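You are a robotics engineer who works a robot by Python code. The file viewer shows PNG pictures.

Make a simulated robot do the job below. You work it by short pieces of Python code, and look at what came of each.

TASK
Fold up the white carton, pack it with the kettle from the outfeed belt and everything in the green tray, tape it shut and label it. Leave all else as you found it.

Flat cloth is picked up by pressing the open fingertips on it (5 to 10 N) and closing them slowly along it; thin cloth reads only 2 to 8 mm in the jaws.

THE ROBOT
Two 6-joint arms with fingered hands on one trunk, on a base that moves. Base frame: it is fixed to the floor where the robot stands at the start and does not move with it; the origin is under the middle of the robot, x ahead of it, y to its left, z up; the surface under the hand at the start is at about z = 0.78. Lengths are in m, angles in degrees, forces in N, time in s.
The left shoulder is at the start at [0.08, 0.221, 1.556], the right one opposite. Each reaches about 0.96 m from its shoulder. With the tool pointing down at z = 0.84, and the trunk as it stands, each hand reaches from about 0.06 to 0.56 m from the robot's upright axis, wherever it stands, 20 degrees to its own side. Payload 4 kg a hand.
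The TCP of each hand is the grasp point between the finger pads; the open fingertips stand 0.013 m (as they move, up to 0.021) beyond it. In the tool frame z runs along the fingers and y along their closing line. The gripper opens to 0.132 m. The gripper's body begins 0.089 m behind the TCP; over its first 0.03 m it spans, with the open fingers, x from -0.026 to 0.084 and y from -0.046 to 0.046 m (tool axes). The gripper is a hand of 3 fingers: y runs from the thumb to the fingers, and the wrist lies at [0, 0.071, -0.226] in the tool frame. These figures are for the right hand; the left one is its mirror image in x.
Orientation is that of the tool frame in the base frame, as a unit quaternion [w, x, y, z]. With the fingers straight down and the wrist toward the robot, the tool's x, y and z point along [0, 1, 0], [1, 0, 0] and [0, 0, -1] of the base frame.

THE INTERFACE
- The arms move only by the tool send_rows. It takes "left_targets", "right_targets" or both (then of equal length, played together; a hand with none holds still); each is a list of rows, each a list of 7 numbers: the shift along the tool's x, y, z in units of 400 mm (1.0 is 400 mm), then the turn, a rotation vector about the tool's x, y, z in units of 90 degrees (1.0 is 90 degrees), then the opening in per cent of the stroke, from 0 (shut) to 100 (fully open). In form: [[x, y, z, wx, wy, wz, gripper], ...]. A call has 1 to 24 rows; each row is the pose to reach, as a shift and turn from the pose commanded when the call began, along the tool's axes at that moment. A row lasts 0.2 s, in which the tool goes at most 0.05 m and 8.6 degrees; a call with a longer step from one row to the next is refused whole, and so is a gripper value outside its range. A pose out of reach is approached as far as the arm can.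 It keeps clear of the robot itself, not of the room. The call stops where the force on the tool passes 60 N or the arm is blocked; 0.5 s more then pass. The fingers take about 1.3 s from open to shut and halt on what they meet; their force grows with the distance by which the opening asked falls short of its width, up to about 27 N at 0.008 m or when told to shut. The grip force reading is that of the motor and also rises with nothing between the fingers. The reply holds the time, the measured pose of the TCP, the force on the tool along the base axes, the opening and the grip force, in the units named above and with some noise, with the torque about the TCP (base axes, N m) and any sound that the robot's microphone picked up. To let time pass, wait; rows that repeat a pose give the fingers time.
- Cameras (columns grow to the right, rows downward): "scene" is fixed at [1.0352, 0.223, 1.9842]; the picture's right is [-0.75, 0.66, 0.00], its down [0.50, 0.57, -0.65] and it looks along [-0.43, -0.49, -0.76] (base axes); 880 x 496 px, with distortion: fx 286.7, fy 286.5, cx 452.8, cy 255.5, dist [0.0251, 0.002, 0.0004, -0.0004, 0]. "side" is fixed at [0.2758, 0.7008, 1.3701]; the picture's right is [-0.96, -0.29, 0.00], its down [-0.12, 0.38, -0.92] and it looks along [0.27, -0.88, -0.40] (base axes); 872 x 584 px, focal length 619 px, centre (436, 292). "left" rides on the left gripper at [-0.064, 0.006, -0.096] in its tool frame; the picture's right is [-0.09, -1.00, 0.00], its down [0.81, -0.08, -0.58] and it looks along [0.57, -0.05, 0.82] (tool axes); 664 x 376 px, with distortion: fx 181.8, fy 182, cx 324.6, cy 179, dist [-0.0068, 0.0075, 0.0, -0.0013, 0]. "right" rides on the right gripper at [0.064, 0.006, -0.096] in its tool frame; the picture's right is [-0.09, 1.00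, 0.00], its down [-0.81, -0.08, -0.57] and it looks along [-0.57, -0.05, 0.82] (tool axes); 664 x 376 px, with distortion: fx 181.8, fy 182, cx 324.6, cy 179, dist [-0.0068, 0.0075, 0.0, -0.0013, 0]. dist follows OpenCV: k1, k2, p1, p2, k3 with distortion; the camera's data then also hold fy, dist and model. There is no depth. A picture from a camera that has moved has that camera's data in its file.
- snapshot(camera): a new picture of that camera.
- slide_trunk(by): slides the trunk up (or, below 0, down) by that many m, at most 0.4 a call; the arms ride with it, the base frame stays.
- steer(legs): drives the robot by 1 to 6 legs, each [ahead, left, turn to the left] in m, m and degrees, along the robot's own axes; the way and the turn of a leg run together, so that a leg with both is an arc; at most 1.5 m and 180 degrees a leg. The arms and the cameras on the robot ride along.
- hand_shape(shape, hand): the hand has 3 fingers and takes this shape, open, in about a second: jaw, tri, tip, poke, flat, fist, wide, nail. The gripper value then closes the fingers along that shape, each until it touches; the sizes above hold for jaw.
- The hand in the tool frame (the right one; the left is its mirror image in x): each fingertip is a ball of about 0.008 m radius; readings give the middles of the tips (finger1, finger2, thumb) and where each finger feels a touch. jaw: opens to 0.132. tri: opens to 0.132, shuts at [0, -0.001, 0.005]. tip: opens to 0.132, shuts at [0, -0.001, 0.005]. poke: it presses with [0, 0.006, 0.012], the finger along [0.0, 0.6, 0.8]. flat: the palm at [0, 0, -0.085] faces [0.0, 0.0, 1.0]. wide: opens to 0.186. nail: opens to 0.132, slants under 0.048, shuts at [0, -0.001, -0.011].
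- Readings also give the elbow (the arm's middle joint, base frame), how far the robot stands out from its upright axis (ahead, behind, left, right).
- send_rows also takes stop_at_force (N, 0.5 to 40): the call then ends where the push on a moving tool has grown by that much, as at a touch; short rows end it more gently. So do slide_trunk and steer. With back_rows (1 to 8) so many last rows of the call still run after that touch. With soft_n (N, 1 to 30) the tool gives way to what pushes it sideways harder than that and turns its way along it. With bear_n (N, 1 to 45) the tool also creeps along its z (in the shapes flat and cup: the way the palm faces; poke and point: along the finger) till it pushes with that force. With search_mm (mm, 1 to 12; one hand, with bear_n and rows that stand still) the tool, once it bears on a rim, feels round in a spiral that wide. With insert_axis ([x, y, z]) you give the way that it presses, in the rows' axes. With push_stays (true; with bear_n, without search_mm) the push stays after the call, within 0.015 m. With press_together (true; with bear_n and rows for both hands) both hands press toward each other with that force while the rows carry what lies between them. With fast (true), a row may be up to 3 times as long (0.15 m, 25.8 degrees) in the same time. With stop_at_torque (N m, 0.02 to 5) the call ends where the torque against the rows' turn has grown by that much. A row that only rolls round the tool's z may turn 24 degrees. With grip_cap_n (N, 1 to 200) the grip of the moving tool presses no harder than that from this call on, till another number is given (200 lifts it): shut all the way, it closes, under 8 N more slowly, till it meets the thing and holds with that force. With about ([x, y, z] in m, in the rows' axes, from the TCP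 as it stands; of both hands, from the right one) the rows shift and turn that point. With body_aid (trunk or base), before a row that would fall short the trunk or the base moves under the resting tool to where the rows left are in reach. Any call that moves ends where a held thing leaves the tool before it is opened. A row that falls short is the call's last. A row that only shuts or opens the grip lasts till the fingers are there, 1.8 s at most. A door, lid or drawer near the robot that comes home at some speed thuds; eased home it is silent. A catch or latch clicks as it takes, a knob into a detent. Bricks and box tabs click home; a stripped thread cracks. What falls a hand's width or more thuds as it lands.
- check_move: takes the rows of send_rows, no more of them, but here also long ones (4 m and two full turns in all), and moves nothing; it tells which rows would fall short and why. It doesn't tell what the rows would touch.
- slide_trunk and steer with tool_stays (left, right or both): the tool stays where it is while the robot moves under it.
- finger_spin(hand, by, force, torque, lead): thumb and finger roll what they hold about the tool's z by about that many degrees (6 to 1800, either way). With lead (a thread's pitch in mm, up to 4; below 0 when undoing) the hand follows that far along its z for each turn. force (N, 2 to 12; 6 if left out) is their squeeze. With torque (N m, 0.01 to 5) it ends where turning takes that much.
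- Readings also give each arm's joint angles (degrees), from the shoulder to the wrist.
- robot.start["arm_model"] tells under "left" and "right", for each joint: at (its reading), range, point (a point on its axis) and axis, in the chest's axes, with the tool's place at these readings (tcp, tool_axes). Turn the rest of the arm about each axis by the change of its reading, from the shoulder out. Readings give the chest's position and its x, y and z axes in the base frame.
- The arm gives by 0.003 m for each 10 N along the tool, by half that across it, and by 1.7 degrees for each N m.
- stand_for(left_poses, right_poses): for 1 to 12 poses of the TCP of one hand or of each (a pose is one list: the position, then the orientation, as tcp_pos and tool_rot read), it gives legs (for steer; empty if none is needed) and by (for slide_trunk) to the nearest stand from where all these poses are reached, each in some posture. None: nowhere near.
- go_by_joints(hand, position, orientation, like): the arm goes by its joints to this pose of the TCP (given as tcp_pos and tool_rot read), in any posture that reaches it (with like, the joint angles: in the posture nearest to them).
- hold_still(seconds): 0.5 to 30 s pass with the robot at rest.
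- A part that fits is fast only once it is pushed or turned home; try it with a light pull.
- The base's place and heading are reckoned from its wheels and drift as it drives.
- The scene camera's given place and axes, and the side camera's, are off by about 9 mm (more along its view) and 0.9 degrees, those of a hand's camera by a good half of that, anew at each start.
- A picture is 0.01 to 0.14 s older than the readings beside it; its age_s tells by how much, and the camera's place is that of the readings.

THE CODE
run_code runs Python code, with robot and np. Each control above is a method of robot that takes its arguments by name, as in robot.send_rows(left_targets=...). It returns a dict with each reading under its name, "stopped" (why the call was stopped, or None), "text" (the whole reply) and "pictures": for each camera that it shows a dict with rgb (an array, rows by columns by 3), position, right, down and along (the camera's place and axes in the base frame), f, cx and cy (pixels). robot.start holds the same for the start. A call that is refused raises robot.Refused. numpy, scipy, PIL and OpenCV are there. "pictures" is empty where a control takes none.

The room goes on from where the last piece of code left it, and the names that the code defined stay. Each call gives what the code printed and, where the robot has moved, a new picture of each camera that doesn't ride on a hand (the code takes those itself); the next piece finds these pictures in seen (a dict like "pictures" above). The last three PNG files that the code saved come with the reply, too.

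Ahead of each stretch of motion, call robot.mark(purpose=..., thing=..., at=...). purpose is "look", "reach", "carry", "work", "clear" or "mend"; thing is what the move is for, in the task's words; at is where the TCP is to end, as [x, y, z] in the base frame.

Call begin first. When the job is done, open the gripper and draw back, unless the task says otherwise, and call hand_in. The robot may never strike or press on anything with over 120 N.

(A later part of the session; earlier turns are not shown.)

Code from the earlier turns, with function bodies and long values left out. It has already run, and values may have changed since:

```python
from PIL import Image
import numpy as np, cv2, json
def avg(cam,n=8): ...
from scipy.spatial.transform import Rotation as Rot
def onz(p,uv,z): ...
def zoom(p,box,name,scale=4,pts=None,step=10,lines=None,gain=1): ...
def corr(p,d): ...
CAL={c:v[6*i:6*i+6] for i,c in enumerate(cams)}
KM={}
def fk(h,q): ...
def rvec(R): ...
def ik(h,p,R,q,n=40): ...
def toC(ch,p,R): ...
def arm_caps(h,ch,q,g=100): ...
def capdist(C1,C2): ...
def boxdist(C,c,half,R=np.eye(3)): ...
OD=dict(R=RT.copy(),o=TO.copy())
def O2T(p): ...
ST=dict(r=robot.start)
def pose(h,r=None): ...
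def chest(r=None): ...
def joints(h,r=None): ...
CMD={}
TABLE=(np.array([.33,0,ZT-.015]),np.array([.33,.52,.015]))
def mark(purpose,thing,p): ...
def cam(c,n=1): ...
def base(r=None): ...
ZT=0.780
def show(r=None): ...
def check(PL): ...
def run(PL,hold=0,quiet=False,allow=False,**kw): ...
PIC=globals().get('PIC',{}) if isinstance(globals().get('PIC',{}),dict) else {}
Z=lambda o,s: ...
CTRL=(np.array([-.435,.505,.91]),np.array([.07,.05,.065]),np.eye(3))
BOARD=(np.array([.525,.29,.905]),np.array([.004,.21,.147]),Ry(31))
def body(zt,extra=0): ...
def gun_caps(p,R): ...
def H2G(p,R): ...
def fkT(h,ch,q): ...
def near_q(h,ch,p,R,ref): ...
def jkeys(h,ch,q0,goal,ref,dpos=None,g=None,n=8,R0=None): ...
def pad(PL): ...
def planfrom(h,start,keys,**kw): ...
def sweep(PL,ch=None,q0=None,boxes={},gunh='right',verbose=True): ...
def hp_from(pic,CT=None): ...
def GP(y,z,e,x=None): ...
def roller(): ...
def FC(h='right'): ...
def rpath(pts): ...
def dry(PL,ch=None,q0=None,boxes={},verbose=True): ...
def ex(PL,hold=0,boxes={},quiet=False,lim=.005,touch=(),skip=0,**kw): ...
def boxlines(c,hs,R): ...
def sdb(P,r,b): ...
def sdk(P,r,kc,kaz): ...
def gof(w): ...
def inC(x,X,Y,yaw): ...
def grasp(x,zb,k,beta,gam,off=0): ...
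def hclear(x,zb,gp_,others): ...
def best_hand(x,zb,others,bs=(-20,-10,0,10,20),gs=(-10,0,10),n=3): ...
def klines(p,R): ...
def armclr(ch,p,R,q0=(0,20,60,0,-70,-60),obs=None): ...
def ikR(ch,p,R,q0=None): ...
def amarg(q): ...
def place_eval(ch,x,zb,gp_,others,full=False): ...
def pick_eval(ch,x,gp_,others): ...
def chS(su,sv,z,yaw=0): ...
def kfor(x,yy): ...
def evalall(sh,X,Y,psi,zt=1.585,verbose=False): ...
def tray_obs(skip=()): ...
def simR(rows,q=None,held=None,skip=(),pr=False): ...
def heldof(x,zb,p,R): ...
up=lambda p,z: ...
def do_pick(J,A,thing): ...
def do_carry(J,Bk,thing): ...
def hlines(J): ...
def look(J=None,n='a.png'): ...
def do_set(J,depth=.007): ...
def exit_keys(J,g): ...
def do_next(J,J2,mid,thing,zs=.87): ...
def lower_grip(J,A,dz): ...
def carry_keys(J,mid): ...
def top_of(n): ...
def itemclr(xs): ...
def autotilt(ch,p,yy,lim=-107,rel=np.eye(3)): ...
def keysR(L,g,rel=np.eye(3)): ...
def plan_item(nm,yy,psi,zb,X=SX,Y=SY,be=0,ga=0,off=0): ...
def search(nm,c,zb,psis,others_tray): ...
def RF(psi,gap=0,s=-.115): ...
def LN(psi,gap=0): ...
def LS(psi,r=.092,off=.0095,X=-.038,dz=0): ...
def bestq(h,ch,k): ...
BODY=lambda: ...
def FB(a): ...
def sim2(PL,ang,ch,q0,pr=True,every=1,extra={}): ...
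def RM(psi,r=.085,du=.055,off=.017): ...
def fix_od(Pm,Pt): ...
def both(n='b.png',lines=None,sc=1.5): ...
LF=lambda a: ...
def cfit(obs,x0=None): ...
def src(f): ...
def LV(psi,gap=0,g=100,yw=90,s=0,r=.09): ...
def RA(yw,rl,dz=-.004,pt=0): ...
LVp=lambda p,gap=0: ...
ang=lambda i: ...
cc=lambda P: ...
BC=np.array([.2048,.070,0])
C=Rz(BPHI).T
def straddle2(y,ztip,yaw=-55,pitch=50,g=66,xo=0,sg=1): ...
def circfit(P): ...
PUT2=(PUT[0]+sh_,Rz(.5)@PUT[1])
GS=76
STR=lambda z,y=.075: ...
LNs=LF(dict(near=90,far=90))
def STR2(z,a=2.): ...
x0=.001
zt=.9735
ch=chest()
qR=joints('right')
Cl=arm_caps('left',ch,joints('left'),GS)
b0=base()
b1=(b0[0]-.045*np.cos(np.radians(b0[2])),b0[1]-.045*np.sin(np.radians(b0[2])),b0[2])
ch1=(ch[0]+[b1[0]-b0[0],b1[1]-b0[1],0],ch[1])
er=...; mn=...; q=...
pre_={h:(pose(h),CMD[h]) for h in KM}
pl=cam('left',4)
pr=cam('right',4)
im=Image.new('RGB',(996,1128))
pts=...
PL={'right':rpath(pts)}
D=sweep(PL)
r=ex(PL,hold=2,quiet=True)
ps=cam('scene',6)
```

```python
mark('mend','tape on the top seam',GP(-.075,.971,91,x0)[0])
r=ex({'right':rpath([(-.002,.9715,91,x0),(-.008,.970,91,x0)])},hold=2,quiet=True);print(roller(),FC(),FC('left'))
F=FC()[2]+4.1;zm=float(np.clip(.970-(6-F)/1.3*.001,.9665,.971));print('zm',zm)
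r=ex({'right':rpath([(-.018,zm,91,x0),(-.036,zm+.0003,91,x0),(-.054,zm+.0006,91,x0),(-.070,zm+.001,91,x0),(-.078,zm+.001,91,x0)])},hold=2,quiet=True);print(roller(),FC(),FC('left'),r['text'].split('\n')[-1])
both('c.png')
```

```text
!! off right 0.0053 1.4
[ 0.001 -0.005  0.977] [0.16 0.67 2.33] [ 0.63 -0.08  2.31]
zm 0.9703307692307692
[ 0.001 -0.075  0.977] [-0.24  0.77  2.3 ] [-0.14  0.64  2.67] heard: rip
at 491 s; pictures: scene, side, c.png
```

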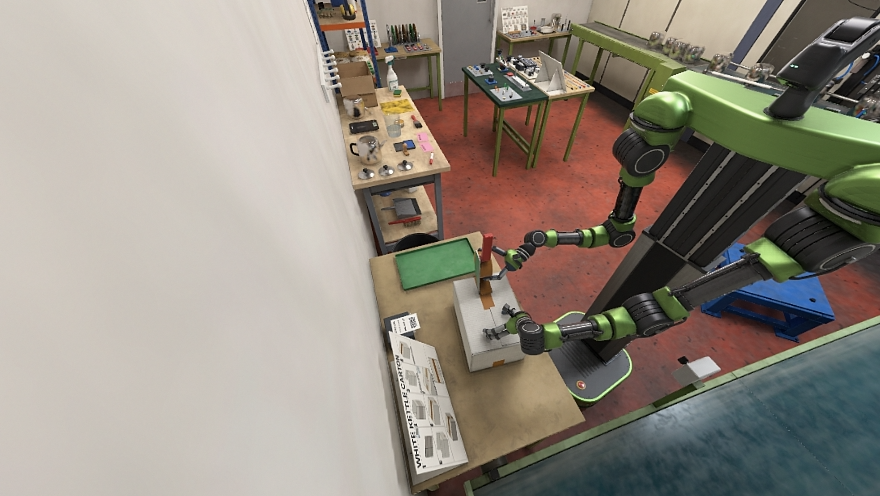

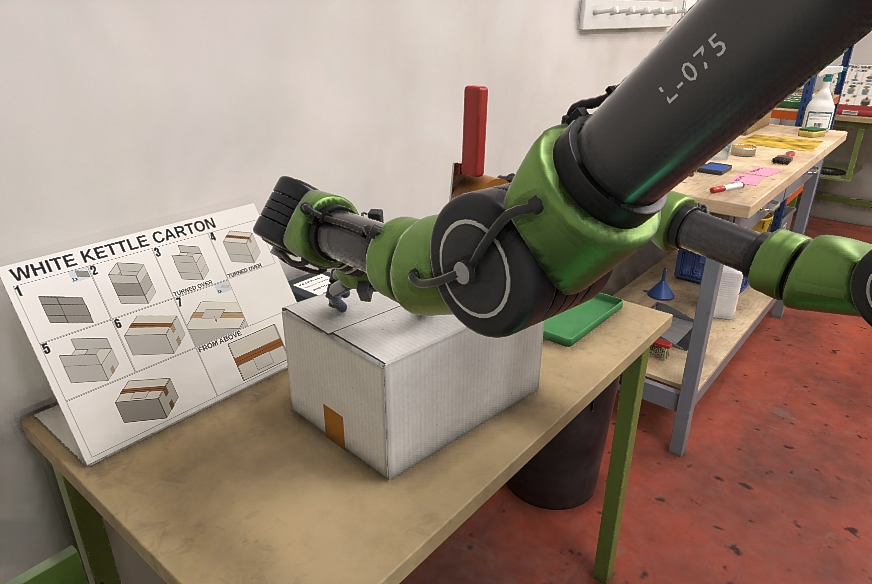

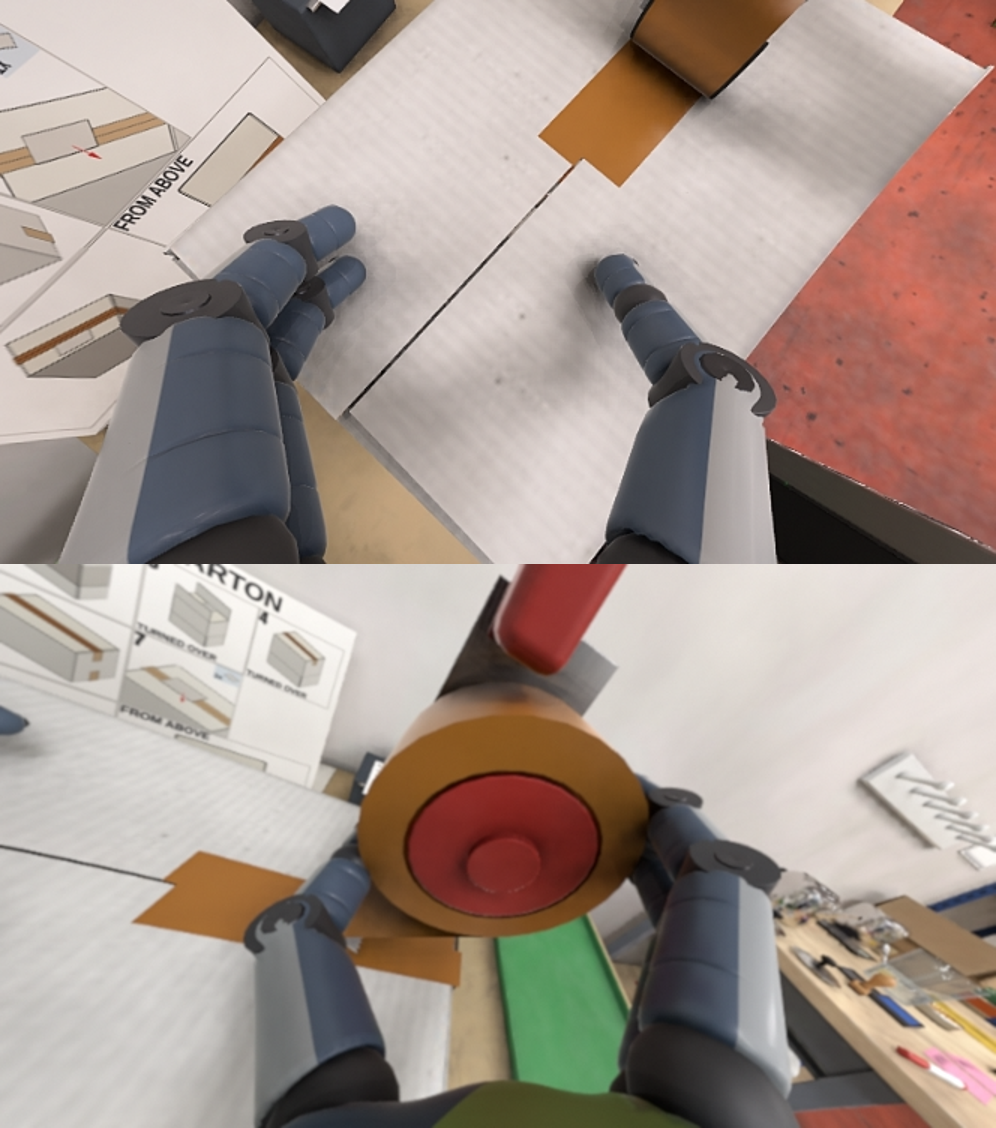

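```python
def avgpose(h,n=12):
    P=[];Rs=[];F=[];T=[]
    for i in range(n):
        s=robot.snapshot(camera='side');p,R=pose(h,s);P.append(p);Rs.append(R);F.append(np.array(s[h+'_force'])@OD['R']);T.append(np.array(s[h+'_torque'])@OD['R'])
    return np.mean(P,0),Rot.from_matrix(np.array(Rs)).mean().as_matrix(),np.mean(F,0),np.mean(T,0),np.std(P,0)
for h in KM:
    p,R,F,T,sd=avgpose(h);print(h,'dp',(C@(p-CMD[h][0])).round(4),'dR',(C@np.degrees(rvec(R@CMD[h][1].T))).round(2),'F',(C@F).round(2),'T',(C@T).round(3),sd.round(4))
    m,c=pre_[h];print('  before drive dp',(C@(m[0]-c[0])).round(4),'dR',(C@np.degrees(rvec(m[1]@c[1].T))).round(2))
```

```text
Traceback (most recent call last):
  File "code255", line 7, in <module>
    p,R,F,T,sd=avgpose(h);print(h,'dp',(C@(p-CMD[h][0])).round(4),'dR',(C@np.degrees(rvec(R@CMD[h][1].T))).round(2),'F',(C@F).round(2),'T',(C@T).round(3),sd.round(4))
               ~~~~~~~^^^
  File "code255", line 4, in avgpose
    s=robot.snapshot(camera='side');p,R=pose(h,s);P.append(p);Rs.append(R);F.append(np.array(s[h+'_force'])@OD['R']);T.append(np.array(s[h+'_torque'])@OD['R'])
                                        ~~~~^^^^^
  File "code10", line 40, in pose
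    r=r or ST['r'];q=np.array(r[h+'_tool_rot'],float);return O2T(r[h+'_tcp_pos']),OD['R'].T@Rq(q/np.linalg.norm(q))
                              ~^^^^^^^^^^^^^^^
KeyError: 'left_tool_rot'
at 491 s; pictures: none, as the robot has not moved
```

```python
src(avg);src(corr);print(CAL.keys())
def avgpose(h,n=12):
    sg=1 if h=='right' else -1;P=[];Rs=[]
    c0=np.array([sg*.064,.006,-.096])
    raw=robot.snapshot(camera=h)['pictures'][h]
    for i in range(n):
        raw=robot.snapshot(camera=h)['pictures'][h];P.append(np.array(raw['position']));M=np.array([raw['right'],raw['down'],raw['along']]).T;u,_,vt=np.linalg.svd(M);Rs.append(u@vt)
    return O2T(np.mean(P,0)),OD['R'].T@Rot.from_matrix(np.array(Rs)).mean().as_matrix(),np.std(P,0)
for h in KM:
    c,Rc,sd=avgpose(h);p,R=pose(h);print(h,'cam in tool',((c-p)@R).round(4),sd.round(4));print((R.T@Rc).round(3))
    print('  now dp',(C@(p-CMD[h][0])).round(4),'dR',(C@np.degrees(rvec(R@CMD[h][1].T))).round(2),'T',(C@(np.array(ST['r'][h+'_torque'])@OD['R'])).round(2))
    m,c_=pre_[h];print('  before drive dp',(C@(m[0]-c_[0])).round(4),'dR',(C@np.degrees(rvec(m[1]@c_[1].T))).round(2))
for nm,pic,cm in(('pre',PIC['preR'],pre_['right'][1]),('now',cam('right',12),CMD['right'])):
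    hp=hp_from(pic);print(nm,(C@(hp[0]-cm[0])).round(4),(C@np.degrees(rvec(hp[1]@cm[1].T))).round(2))
```

```text
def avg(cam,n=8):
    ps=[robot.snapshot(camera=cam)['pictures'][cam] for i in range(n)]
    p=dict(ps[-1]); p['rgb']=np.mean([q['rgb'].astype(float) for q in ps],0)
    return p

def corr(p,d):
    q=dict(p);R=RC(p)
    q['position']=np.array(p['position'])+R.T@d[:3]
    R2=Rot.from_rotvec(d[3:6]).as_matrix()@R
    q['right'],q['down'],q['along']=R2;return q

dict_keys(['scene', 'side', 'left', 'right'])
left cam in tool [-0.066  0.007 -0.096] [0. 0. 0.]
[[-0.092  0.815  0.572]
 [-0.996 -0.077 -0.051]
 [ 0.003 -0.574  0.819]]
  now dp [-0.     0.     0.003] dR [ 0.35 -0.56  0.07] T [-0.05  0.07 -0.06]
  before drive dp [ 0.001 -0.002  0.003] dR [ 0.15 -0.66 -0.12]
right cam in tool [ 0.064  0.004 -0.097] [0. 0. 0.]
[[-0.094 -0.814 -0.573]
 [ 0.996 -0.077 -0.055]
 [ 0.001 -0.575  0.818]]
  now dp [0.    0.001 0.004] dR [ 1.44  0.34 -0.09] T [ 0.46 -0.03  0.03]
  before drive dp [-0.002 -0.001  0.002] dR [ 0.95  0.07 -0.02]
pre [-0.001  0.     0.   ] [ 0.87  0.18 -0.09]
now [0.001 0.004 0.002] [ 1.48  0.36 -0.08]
at 491 s; pictures: none, as the robot has not moved
```

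```python
p,R=CMD['right'];CMD['right']=(p+C.T@np.array([.001,.002,.002]),Rot.from_rotvec(np.radians(C.T@np.array([.5,.22,0]))).as_matrix()@R)
G=H2G(*CMD['right']);print('cmd roller',(C@(G[0]-BC)).round(4))
ZS=.966;ch=chest();zt=.9733
qPK=np.radians([32,26,93,62,-100,30]);PK=fkT('left',ch,qPK);print(PK[0])
pL,RL=CMD['left'];upL=(pL+[0,.012,.055],RL,GS);qu=near_q('left',ch,upL[0],upL[1],np.degrees(joints('left')))
Lk=[(pL+[0,0,.012],RL,GS),upL]+jkeys('left',ch,qu,PK,np.degrees(qPK),dpos=[(.3,(0,0,.04)),(.6,(0,0,.04))],n=6,g=(GS,GS))
PLl=planfrom('left',(pL,RL,GS),Lk,vp=.045)
ys=np.r_[-.074,np.linspace(-.066,-.006,7),0.];PLr=[(*CMD['right'],60)]*5+rpath([(y,zt,np.interp(y,[-.076,0],[91,50]),x0) for y in ys])
PL=pad({'left':PLl,'right':PLr});bxs=dict(body=body(ZS),board=BOARD,ctrl=CTRL);dry(PL,boxes=bxs);D=sweep(PL,boxes=dict(board=BOARD));t=check(PL);print(t[:150],np.round(D['gun-left'],3),ST['clr']['arms'].round(3))
for tz in(1.3,1.25,1.2):
    chx=(ch[0]+[0,0,tz-ch[0][2]],ch[1]);q,er=ik('right',*toC(chx,*PUT2),np.radians([-37,53,33,-40,-86,-79]));print(tz,np.degrees(q).round(0),round(er,4),{k:round(boxdist(arm_caps('right',chx,q,80),*b),3) for k,b in bxs.items()},'left',{k:round(boxdist(arm_caps('left',chx,qPK,80),*b),3) for k,b in dict(bxs,table=TABLE).items()})
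```

```text
cmd roller [ 0.002 -0.075  0.974]
[0.18  0.71  1.202]
left n 17 err 0.0002 margin [ 75.  89.  51. 102.  11. 136.] min|j6| 97 step 7 end [  32.   26.   93.   62. -100.   30.]
right n 17 err 0.0001 margin [ 82.  47.  28. 113.  59. 123.] min|j6| 42 step 12 end [-15. -11. 113. -24. -56.  49.]
  arms 0.115@1 {'table_l': (0.201, 0), 'table_r': (0.244, 13), 'body_l': (0.014, 0), 'body_r': (0.057, 13), 'board_l': (0.256, 0), 'board_r': (0.326, 13), 'ctrl_l': (0.165, 16), 'ctrl_r': (0.41, 0)}
   {'gun-left': (0.096, 0), 'gun-own': (0.147, 13), 'gun-table': (0.182, 5), 'gun-board': (0.279, 13)}
every row is in reach
left fingertips at the last pose, as now bent (base frame): [[0.791, 0.527, 1.232], [0.785, 0.537, 1.211], [0.74, 0.431, 1.188]] [0.096 0.115 0.151 0.189 0.224 0.255 0.272 0.285 0.297 0.296 0.296 0.296 0.299 0.317 0.355 0.387 0.404] [0.116 0.115 0.148 0.184 0.222 0.259 0.286 0.301 0.313 0.323 0.332 0.324 0.315 0.315 0.328 0.332 0.332]
1.3 [-35.  55.  29. -39. -83. -81.] 0.0137 {'body': 0.105, 'board': 0.178, 'ctrl': 0.326} left {'body': 0.385, 'board': 0.357, 'ctrl': 0.042, 'table': 0.236}
1.25 [-35.  65.  17. -40. -81. -79.] 0.0001 {'body': 0.103, 'board': 0.161, 'ctrl': 0.33} left {'body': 0.385, 'board': 0.333, 'ctrl': 0.033, 'table': 0.195}
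1.2 [-35.  60.  34. -40. -91. -88.] 0.0 {'body': 0.074, 'board': 0.161, 'ctrl': 0.307} left {'body': 0.385, 'board': 0.314, 'ctrl': 0.013, 'table': 0.16}
at 491 s; pictures: scene, side
```

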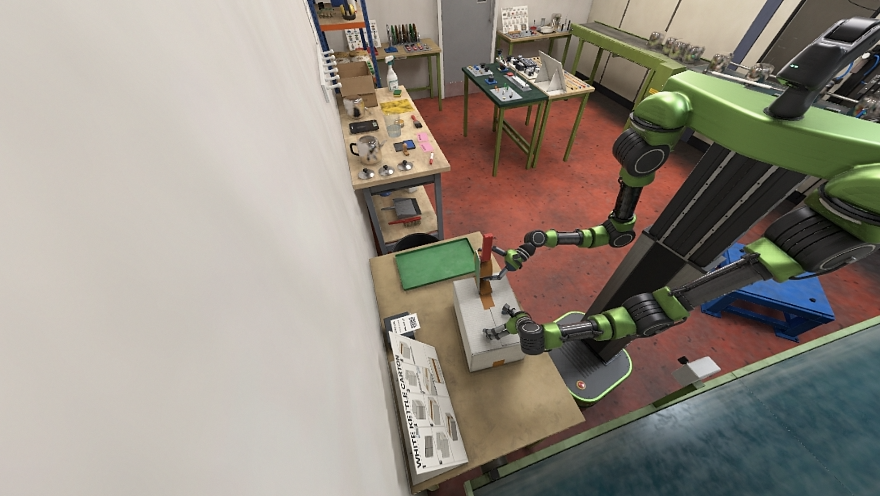

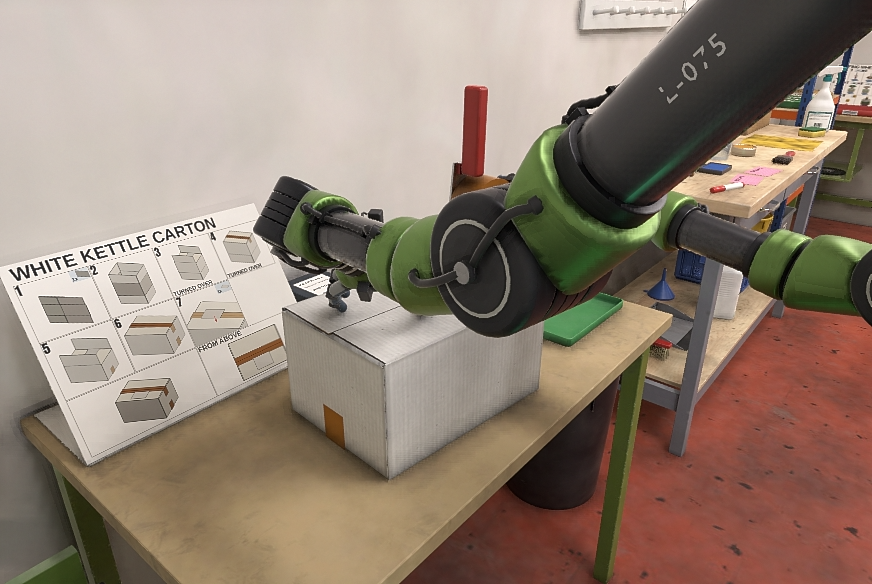

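```python
mark('work','tape on the top seam',PL['right'][-1][0])
r=run(PL,hold=0,quiet=True);show(r);print(roller(),FC())
ps=cam('scene',4);zoom(ps,(440,245,550,380),'a.png',8,step=0,lines=boxlines(*body(ZS)))
pr=cam('right',3);zoom(pr,(0,0,664,376),'b.png',2,step=0,lines=boxlines(*body(ZS)))
```

```text
!! off left 0.0069 0.9
left [0.177 0.708 1.208] z [ 0.92  0.06 -0.38] y [0.06 0.95 0.3 ] F [0.5 0.4 0.5]  T [ 0.    0.   -0.02] w 0.1007 gf 0.1 q [  32.   25.   96.   63. -100.   31.]
right [0.203 0.09  1.091] z [ 0.98 -0.18  0.01] y [-0.05 -0.25  0.97] F [ 0.  -0.1 -2.2]  T [-0.02  0.09 -0.01] w 0.1036 gf 26.5 q [-15. -12. 114. -24. -56.  49.]
t 495.8 ['right_touch: [[0.0101, 0.0559, 0.0063], [-0.011, 0.0548, 0.0061], [-0.0017, -0.0505, 0.0048]]', 'heard: rip']
[ 0.    -0.003  0.974] [ 0.05 -0.09 -2.2 ]
at 496 s; pictures: scene, side, a.png, b.png
```

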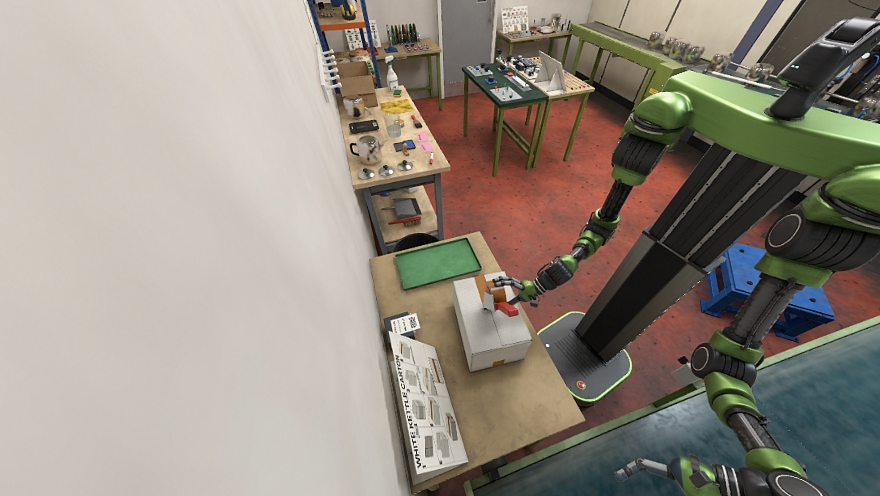

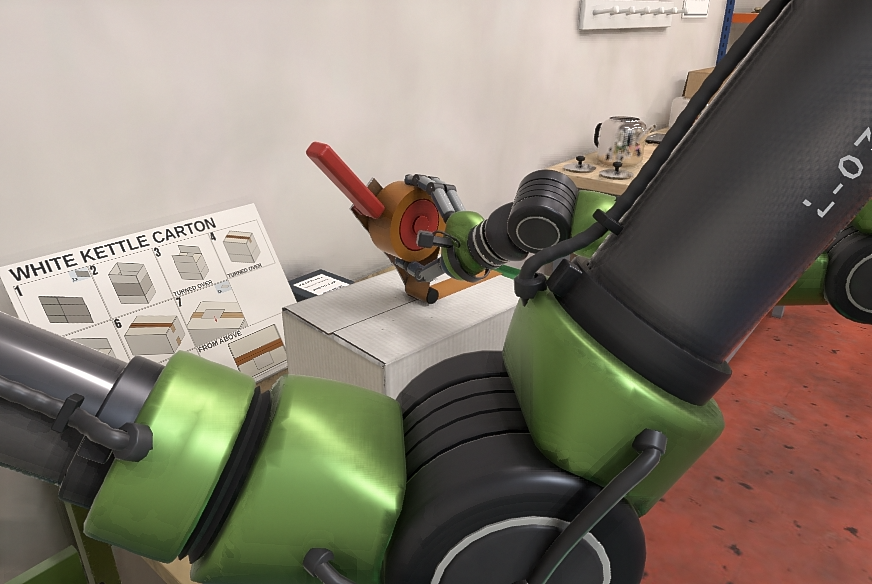

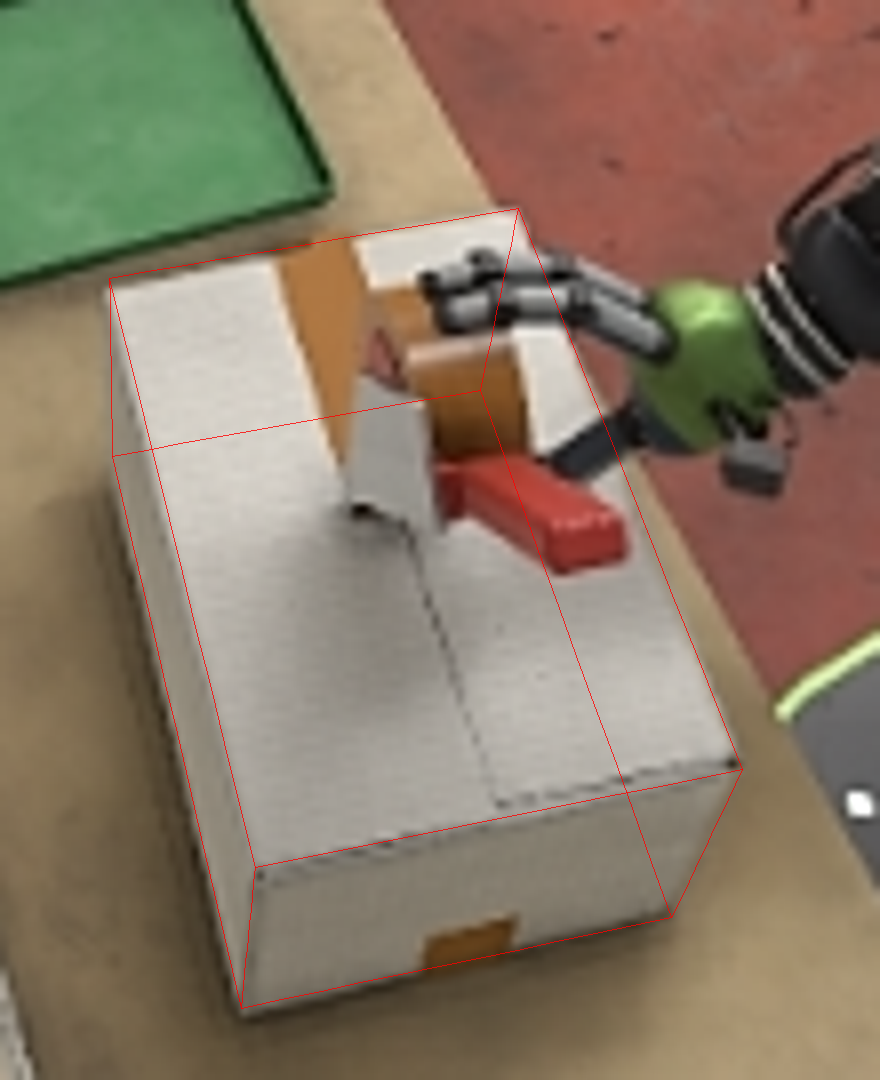

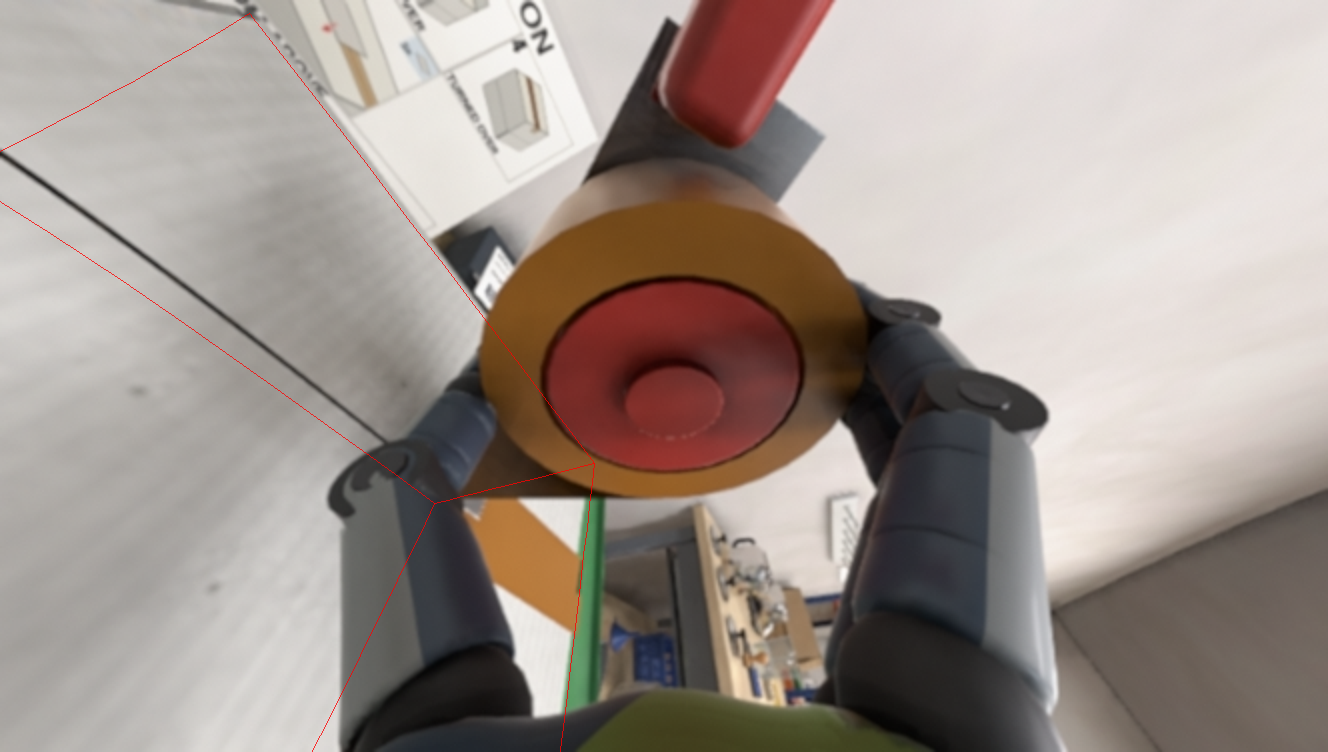

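```python
pr=cam('right',6);PIC['grip2b']=pr
zoom(pr,(210,0,450,270),'a.png',4,step=20,gain=1.3)
print(ST['r']['right_fingertips'],ST['r']['right_touch'])
A_=np.asarray(PIC['grip1b']['rgb'],float).mean(2);B_=np.asarray(pr['rgb'],float).mean(2)
im=np.stack([A_,B_,B_],-1);zoom(dict(pr,rgb=im),(210,0,450,270),'b.png',4,step=0,gain=1.3)
```

```text
[[0.0123, 0.0612, 0.006], [-0.0112, 0.0604, 0.0058], [-0.0002, -0.0555, 0.0052]] [[0.0101, 0.0559, 0.0063], [-0.011, 0.0548, 0.0061], [-0.0017, -0.0505, 0.0048]]
at 496 s; pictures: a.png, b.png
```

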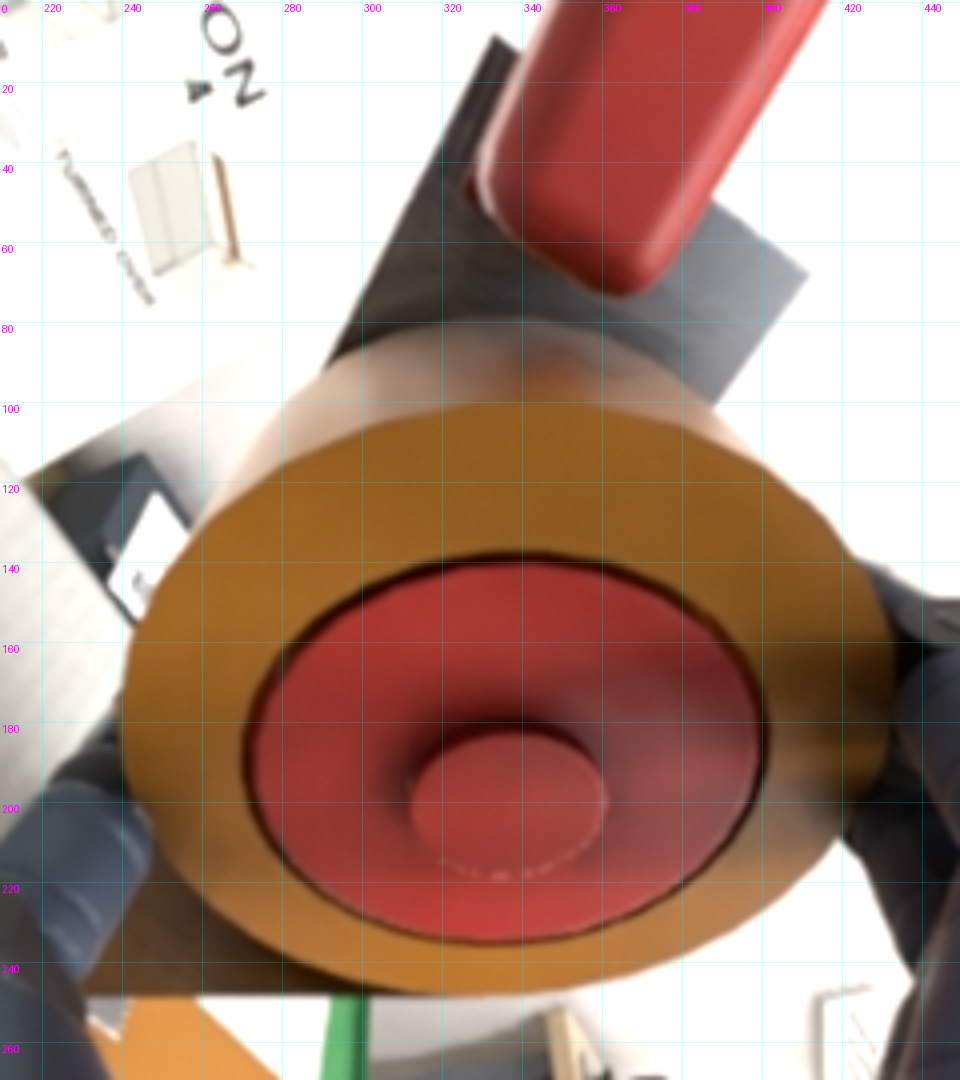

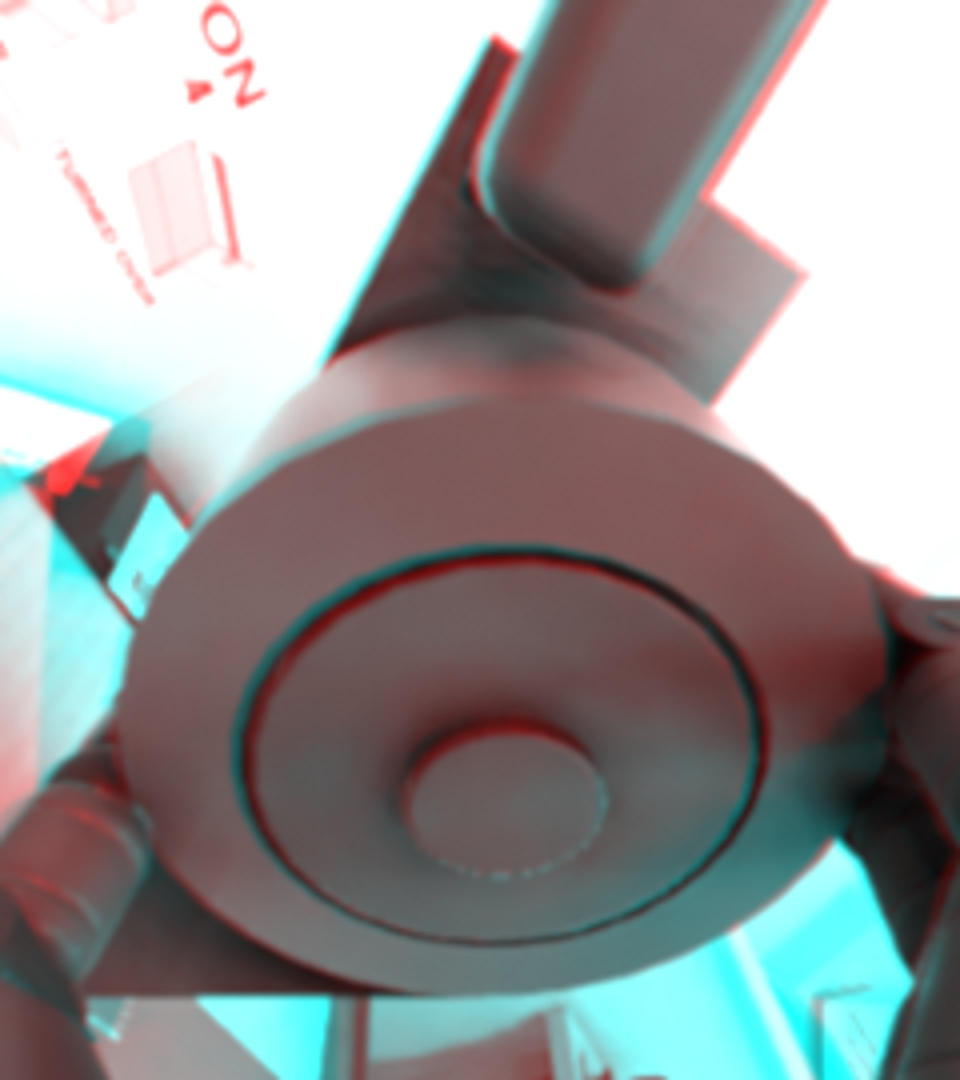

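```python
zt=.9708
mark('work','tape on the top seam',GP(.158,zt,24,x0)[0])
r=ex({'right':rpath([(-.001,zt,50,x0),(.006,zt,47,x0),(.016,zt,43,x0)])},hold=2,quiet=True);print(roller(),FC());F=FC()[2]+4.1
if 3.5<F<10:
    zt=float(np.clip(zt-(6.5-F)/1.3*.001,.9685,.973))
    r=ex({'right':rpath([(.024,zt,40,x0),(.040,zt,35,x0),(.057,zt,30,x0),(.074,zt,26,x0),(.084,zt,25,x0)])},hold=2,quiet=True,boxes=dict(body=body(ZS)));print(zt,roller(),FC(),r['text'].split('\n')[-1])
ps=cam('scene',4);zoom(ps,(440,245,550,380),'a.png',8,step=0)
pr=cam('right',3);zoom(pr,(0,0,664,376),'b.png',2,step=0,lines=boxlines(*body(ZS)))
```

```text
[0.    0.014 0.974] [-0.3  -0.82  3.16]
!! off right 0.0045 0.4
0.9713846153846154 [-0.001  0.081  0.975] [ 0.55 -0.02 -0.13] heard: rip
at 499 s; pictures: scene, side, a.png, b.png
```

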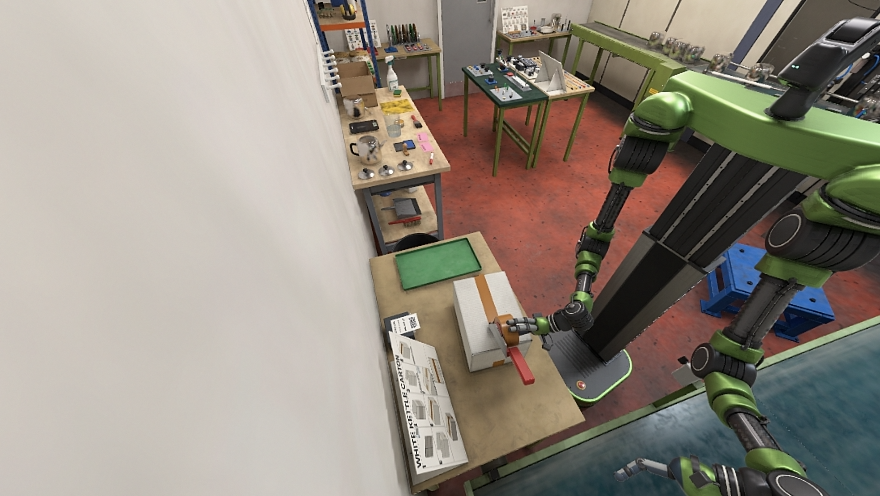

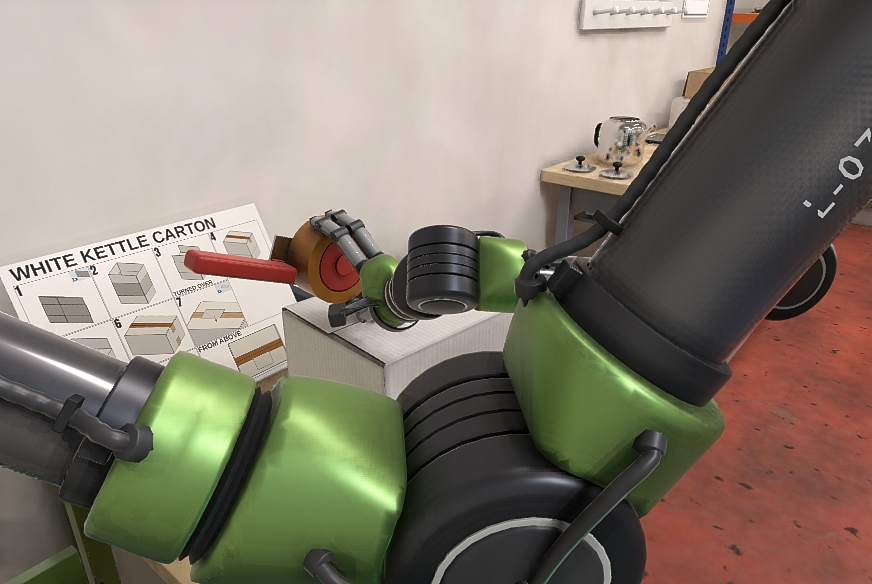

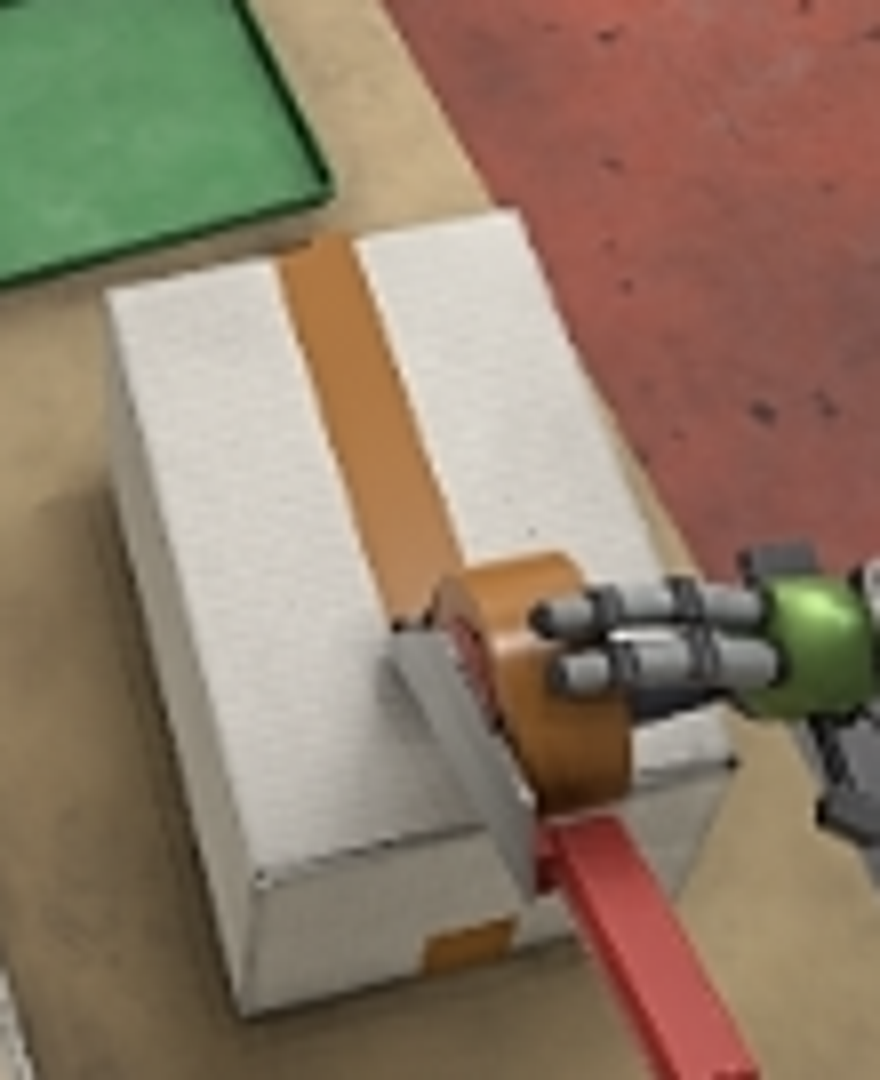

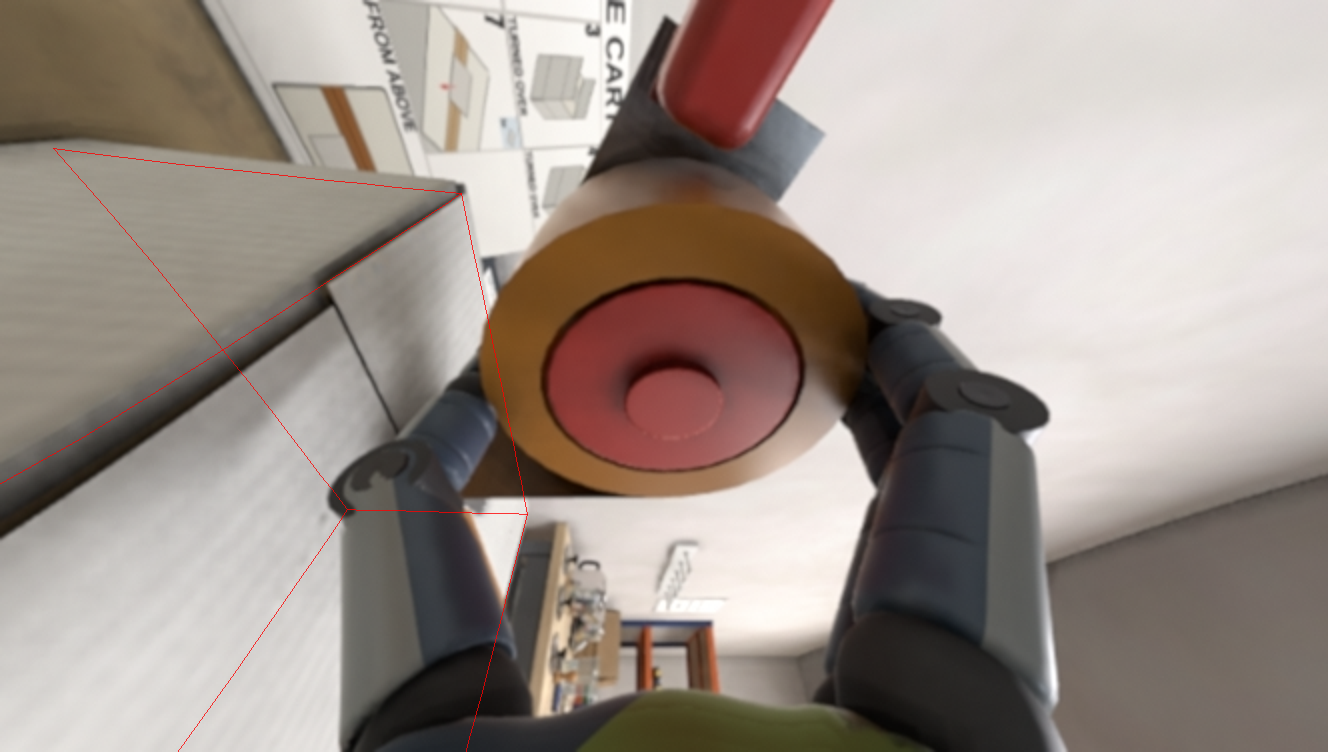

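```python
Z2=Z((0,0),2)
print('far-left bottom',cc(onz(pr,Z2(75,138),ZT)),'top corner',cc(onz(pr,Z2(462,186),.964)),'wall top edge',[cc(onz(pr,Z2(*uv),.959)) for uv in((0,457),(160,365),(315,273))],'flap ends',cc(onz(pr,Z2(328,287),.967)),cc(onz(pr,Z2(333,306),.967)))
hp=hp_from(pr);print('offset',(C@(hp[0]-CMD['right'][0])).round(4),(C@np.degrees(rvec(hp[1]@CMD['right'][1].T))).round(2))
zt=.970
pts=[(.092,zt,25,x0),(.110,zt,25,x0),(.130,zt,24,x0),(.149,zt,24,x0),(.163,zt,23,x0),(.174,.9693,23,x0),(.181,.9648,22,x0),(.184,.958,22,x0),(.183,.952,22,x0)]
PL={'right':rpath(pts)};D=sweep(PL,boxes=dict(board=BOARD))
mark('work','tape on the top seam',PL['right'][-1][0])
r=ex(PL,hold=2,boxes=dict(body=body(ZS)));print(roller(),FC())
ps=cam('scene',4);zoom(ps,(440,245,560,410),'a.png',6.5,step=0,lines=boxlines(*body(ZS)))
pr=cam('right',3);zoom(pr,(0,0,664,376),'b.png',2,step=0,lines=boxlines(*body(ZS)))
```

```text
far-left bottom [0.126 0.169 0.78 ] top corner [0.123 0.168 0.964] wall top edge [array([-0.056,  0.165,  0.959]), array([-0.033,  0.166,  0.959]), array([0.013, 0.166, 0.959])] flap ends [0.006 0.165 0.967] [0.005 0.16  0.967]
offset [-0.    -0.001 -0.   ] [-0.49 -0.05 -0.08]
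   {'gun-left': (0.171, 6), 'gun-own': (0.146, 8), 'gun-table': (0.16, 8), 'gun-board': (0.249, 8)}
right n 9 err 0.0002 margin [ 66.  73.  57. 111.  38. 107.] min|j6| 74 step 4 end [-41.  21.  66. -53. -75.  65.]
  arms 0.179@6 {'table_r': (0.197, 8), 'body_r': (0.032, 0)}
left [0.177 0.709 1.207] z [ 0.92  0.06 -0.38] y [0.06 0.95 0.3 ] F [-0.2 -0.2 -0.7] Fm [-0.25 -0.19  0.16] T [ 0.01 -0.01 -0.02] w 0.1007 gf 0.1 q [  32.   25.   96.   63. -100.   31.]
right [0.231 0.326 1.045] z [ 0.98 -0.17  0.04] y [0.01 0.23 0.97] F [-0.3  0.7 -3.5] Fm [ 0.15  2.4  -4.14] T [0.1  0.02 0.03] w 0.102 gf 26.6 q [-41.  20.  68. -53. -76.  65.]
t 501.0 ['right_touch: [[0.0106, 0.0543, 0.0068], [-0.0108, 0.0541, 0.0053], [-0.0013, -0.051, 0.0052]]', 'heard: rip']
[-0.001  0.182  0.953] [-0.14  2.4  -4.14]
at 501 s; pictures: scene, side, a.png, b.png
```

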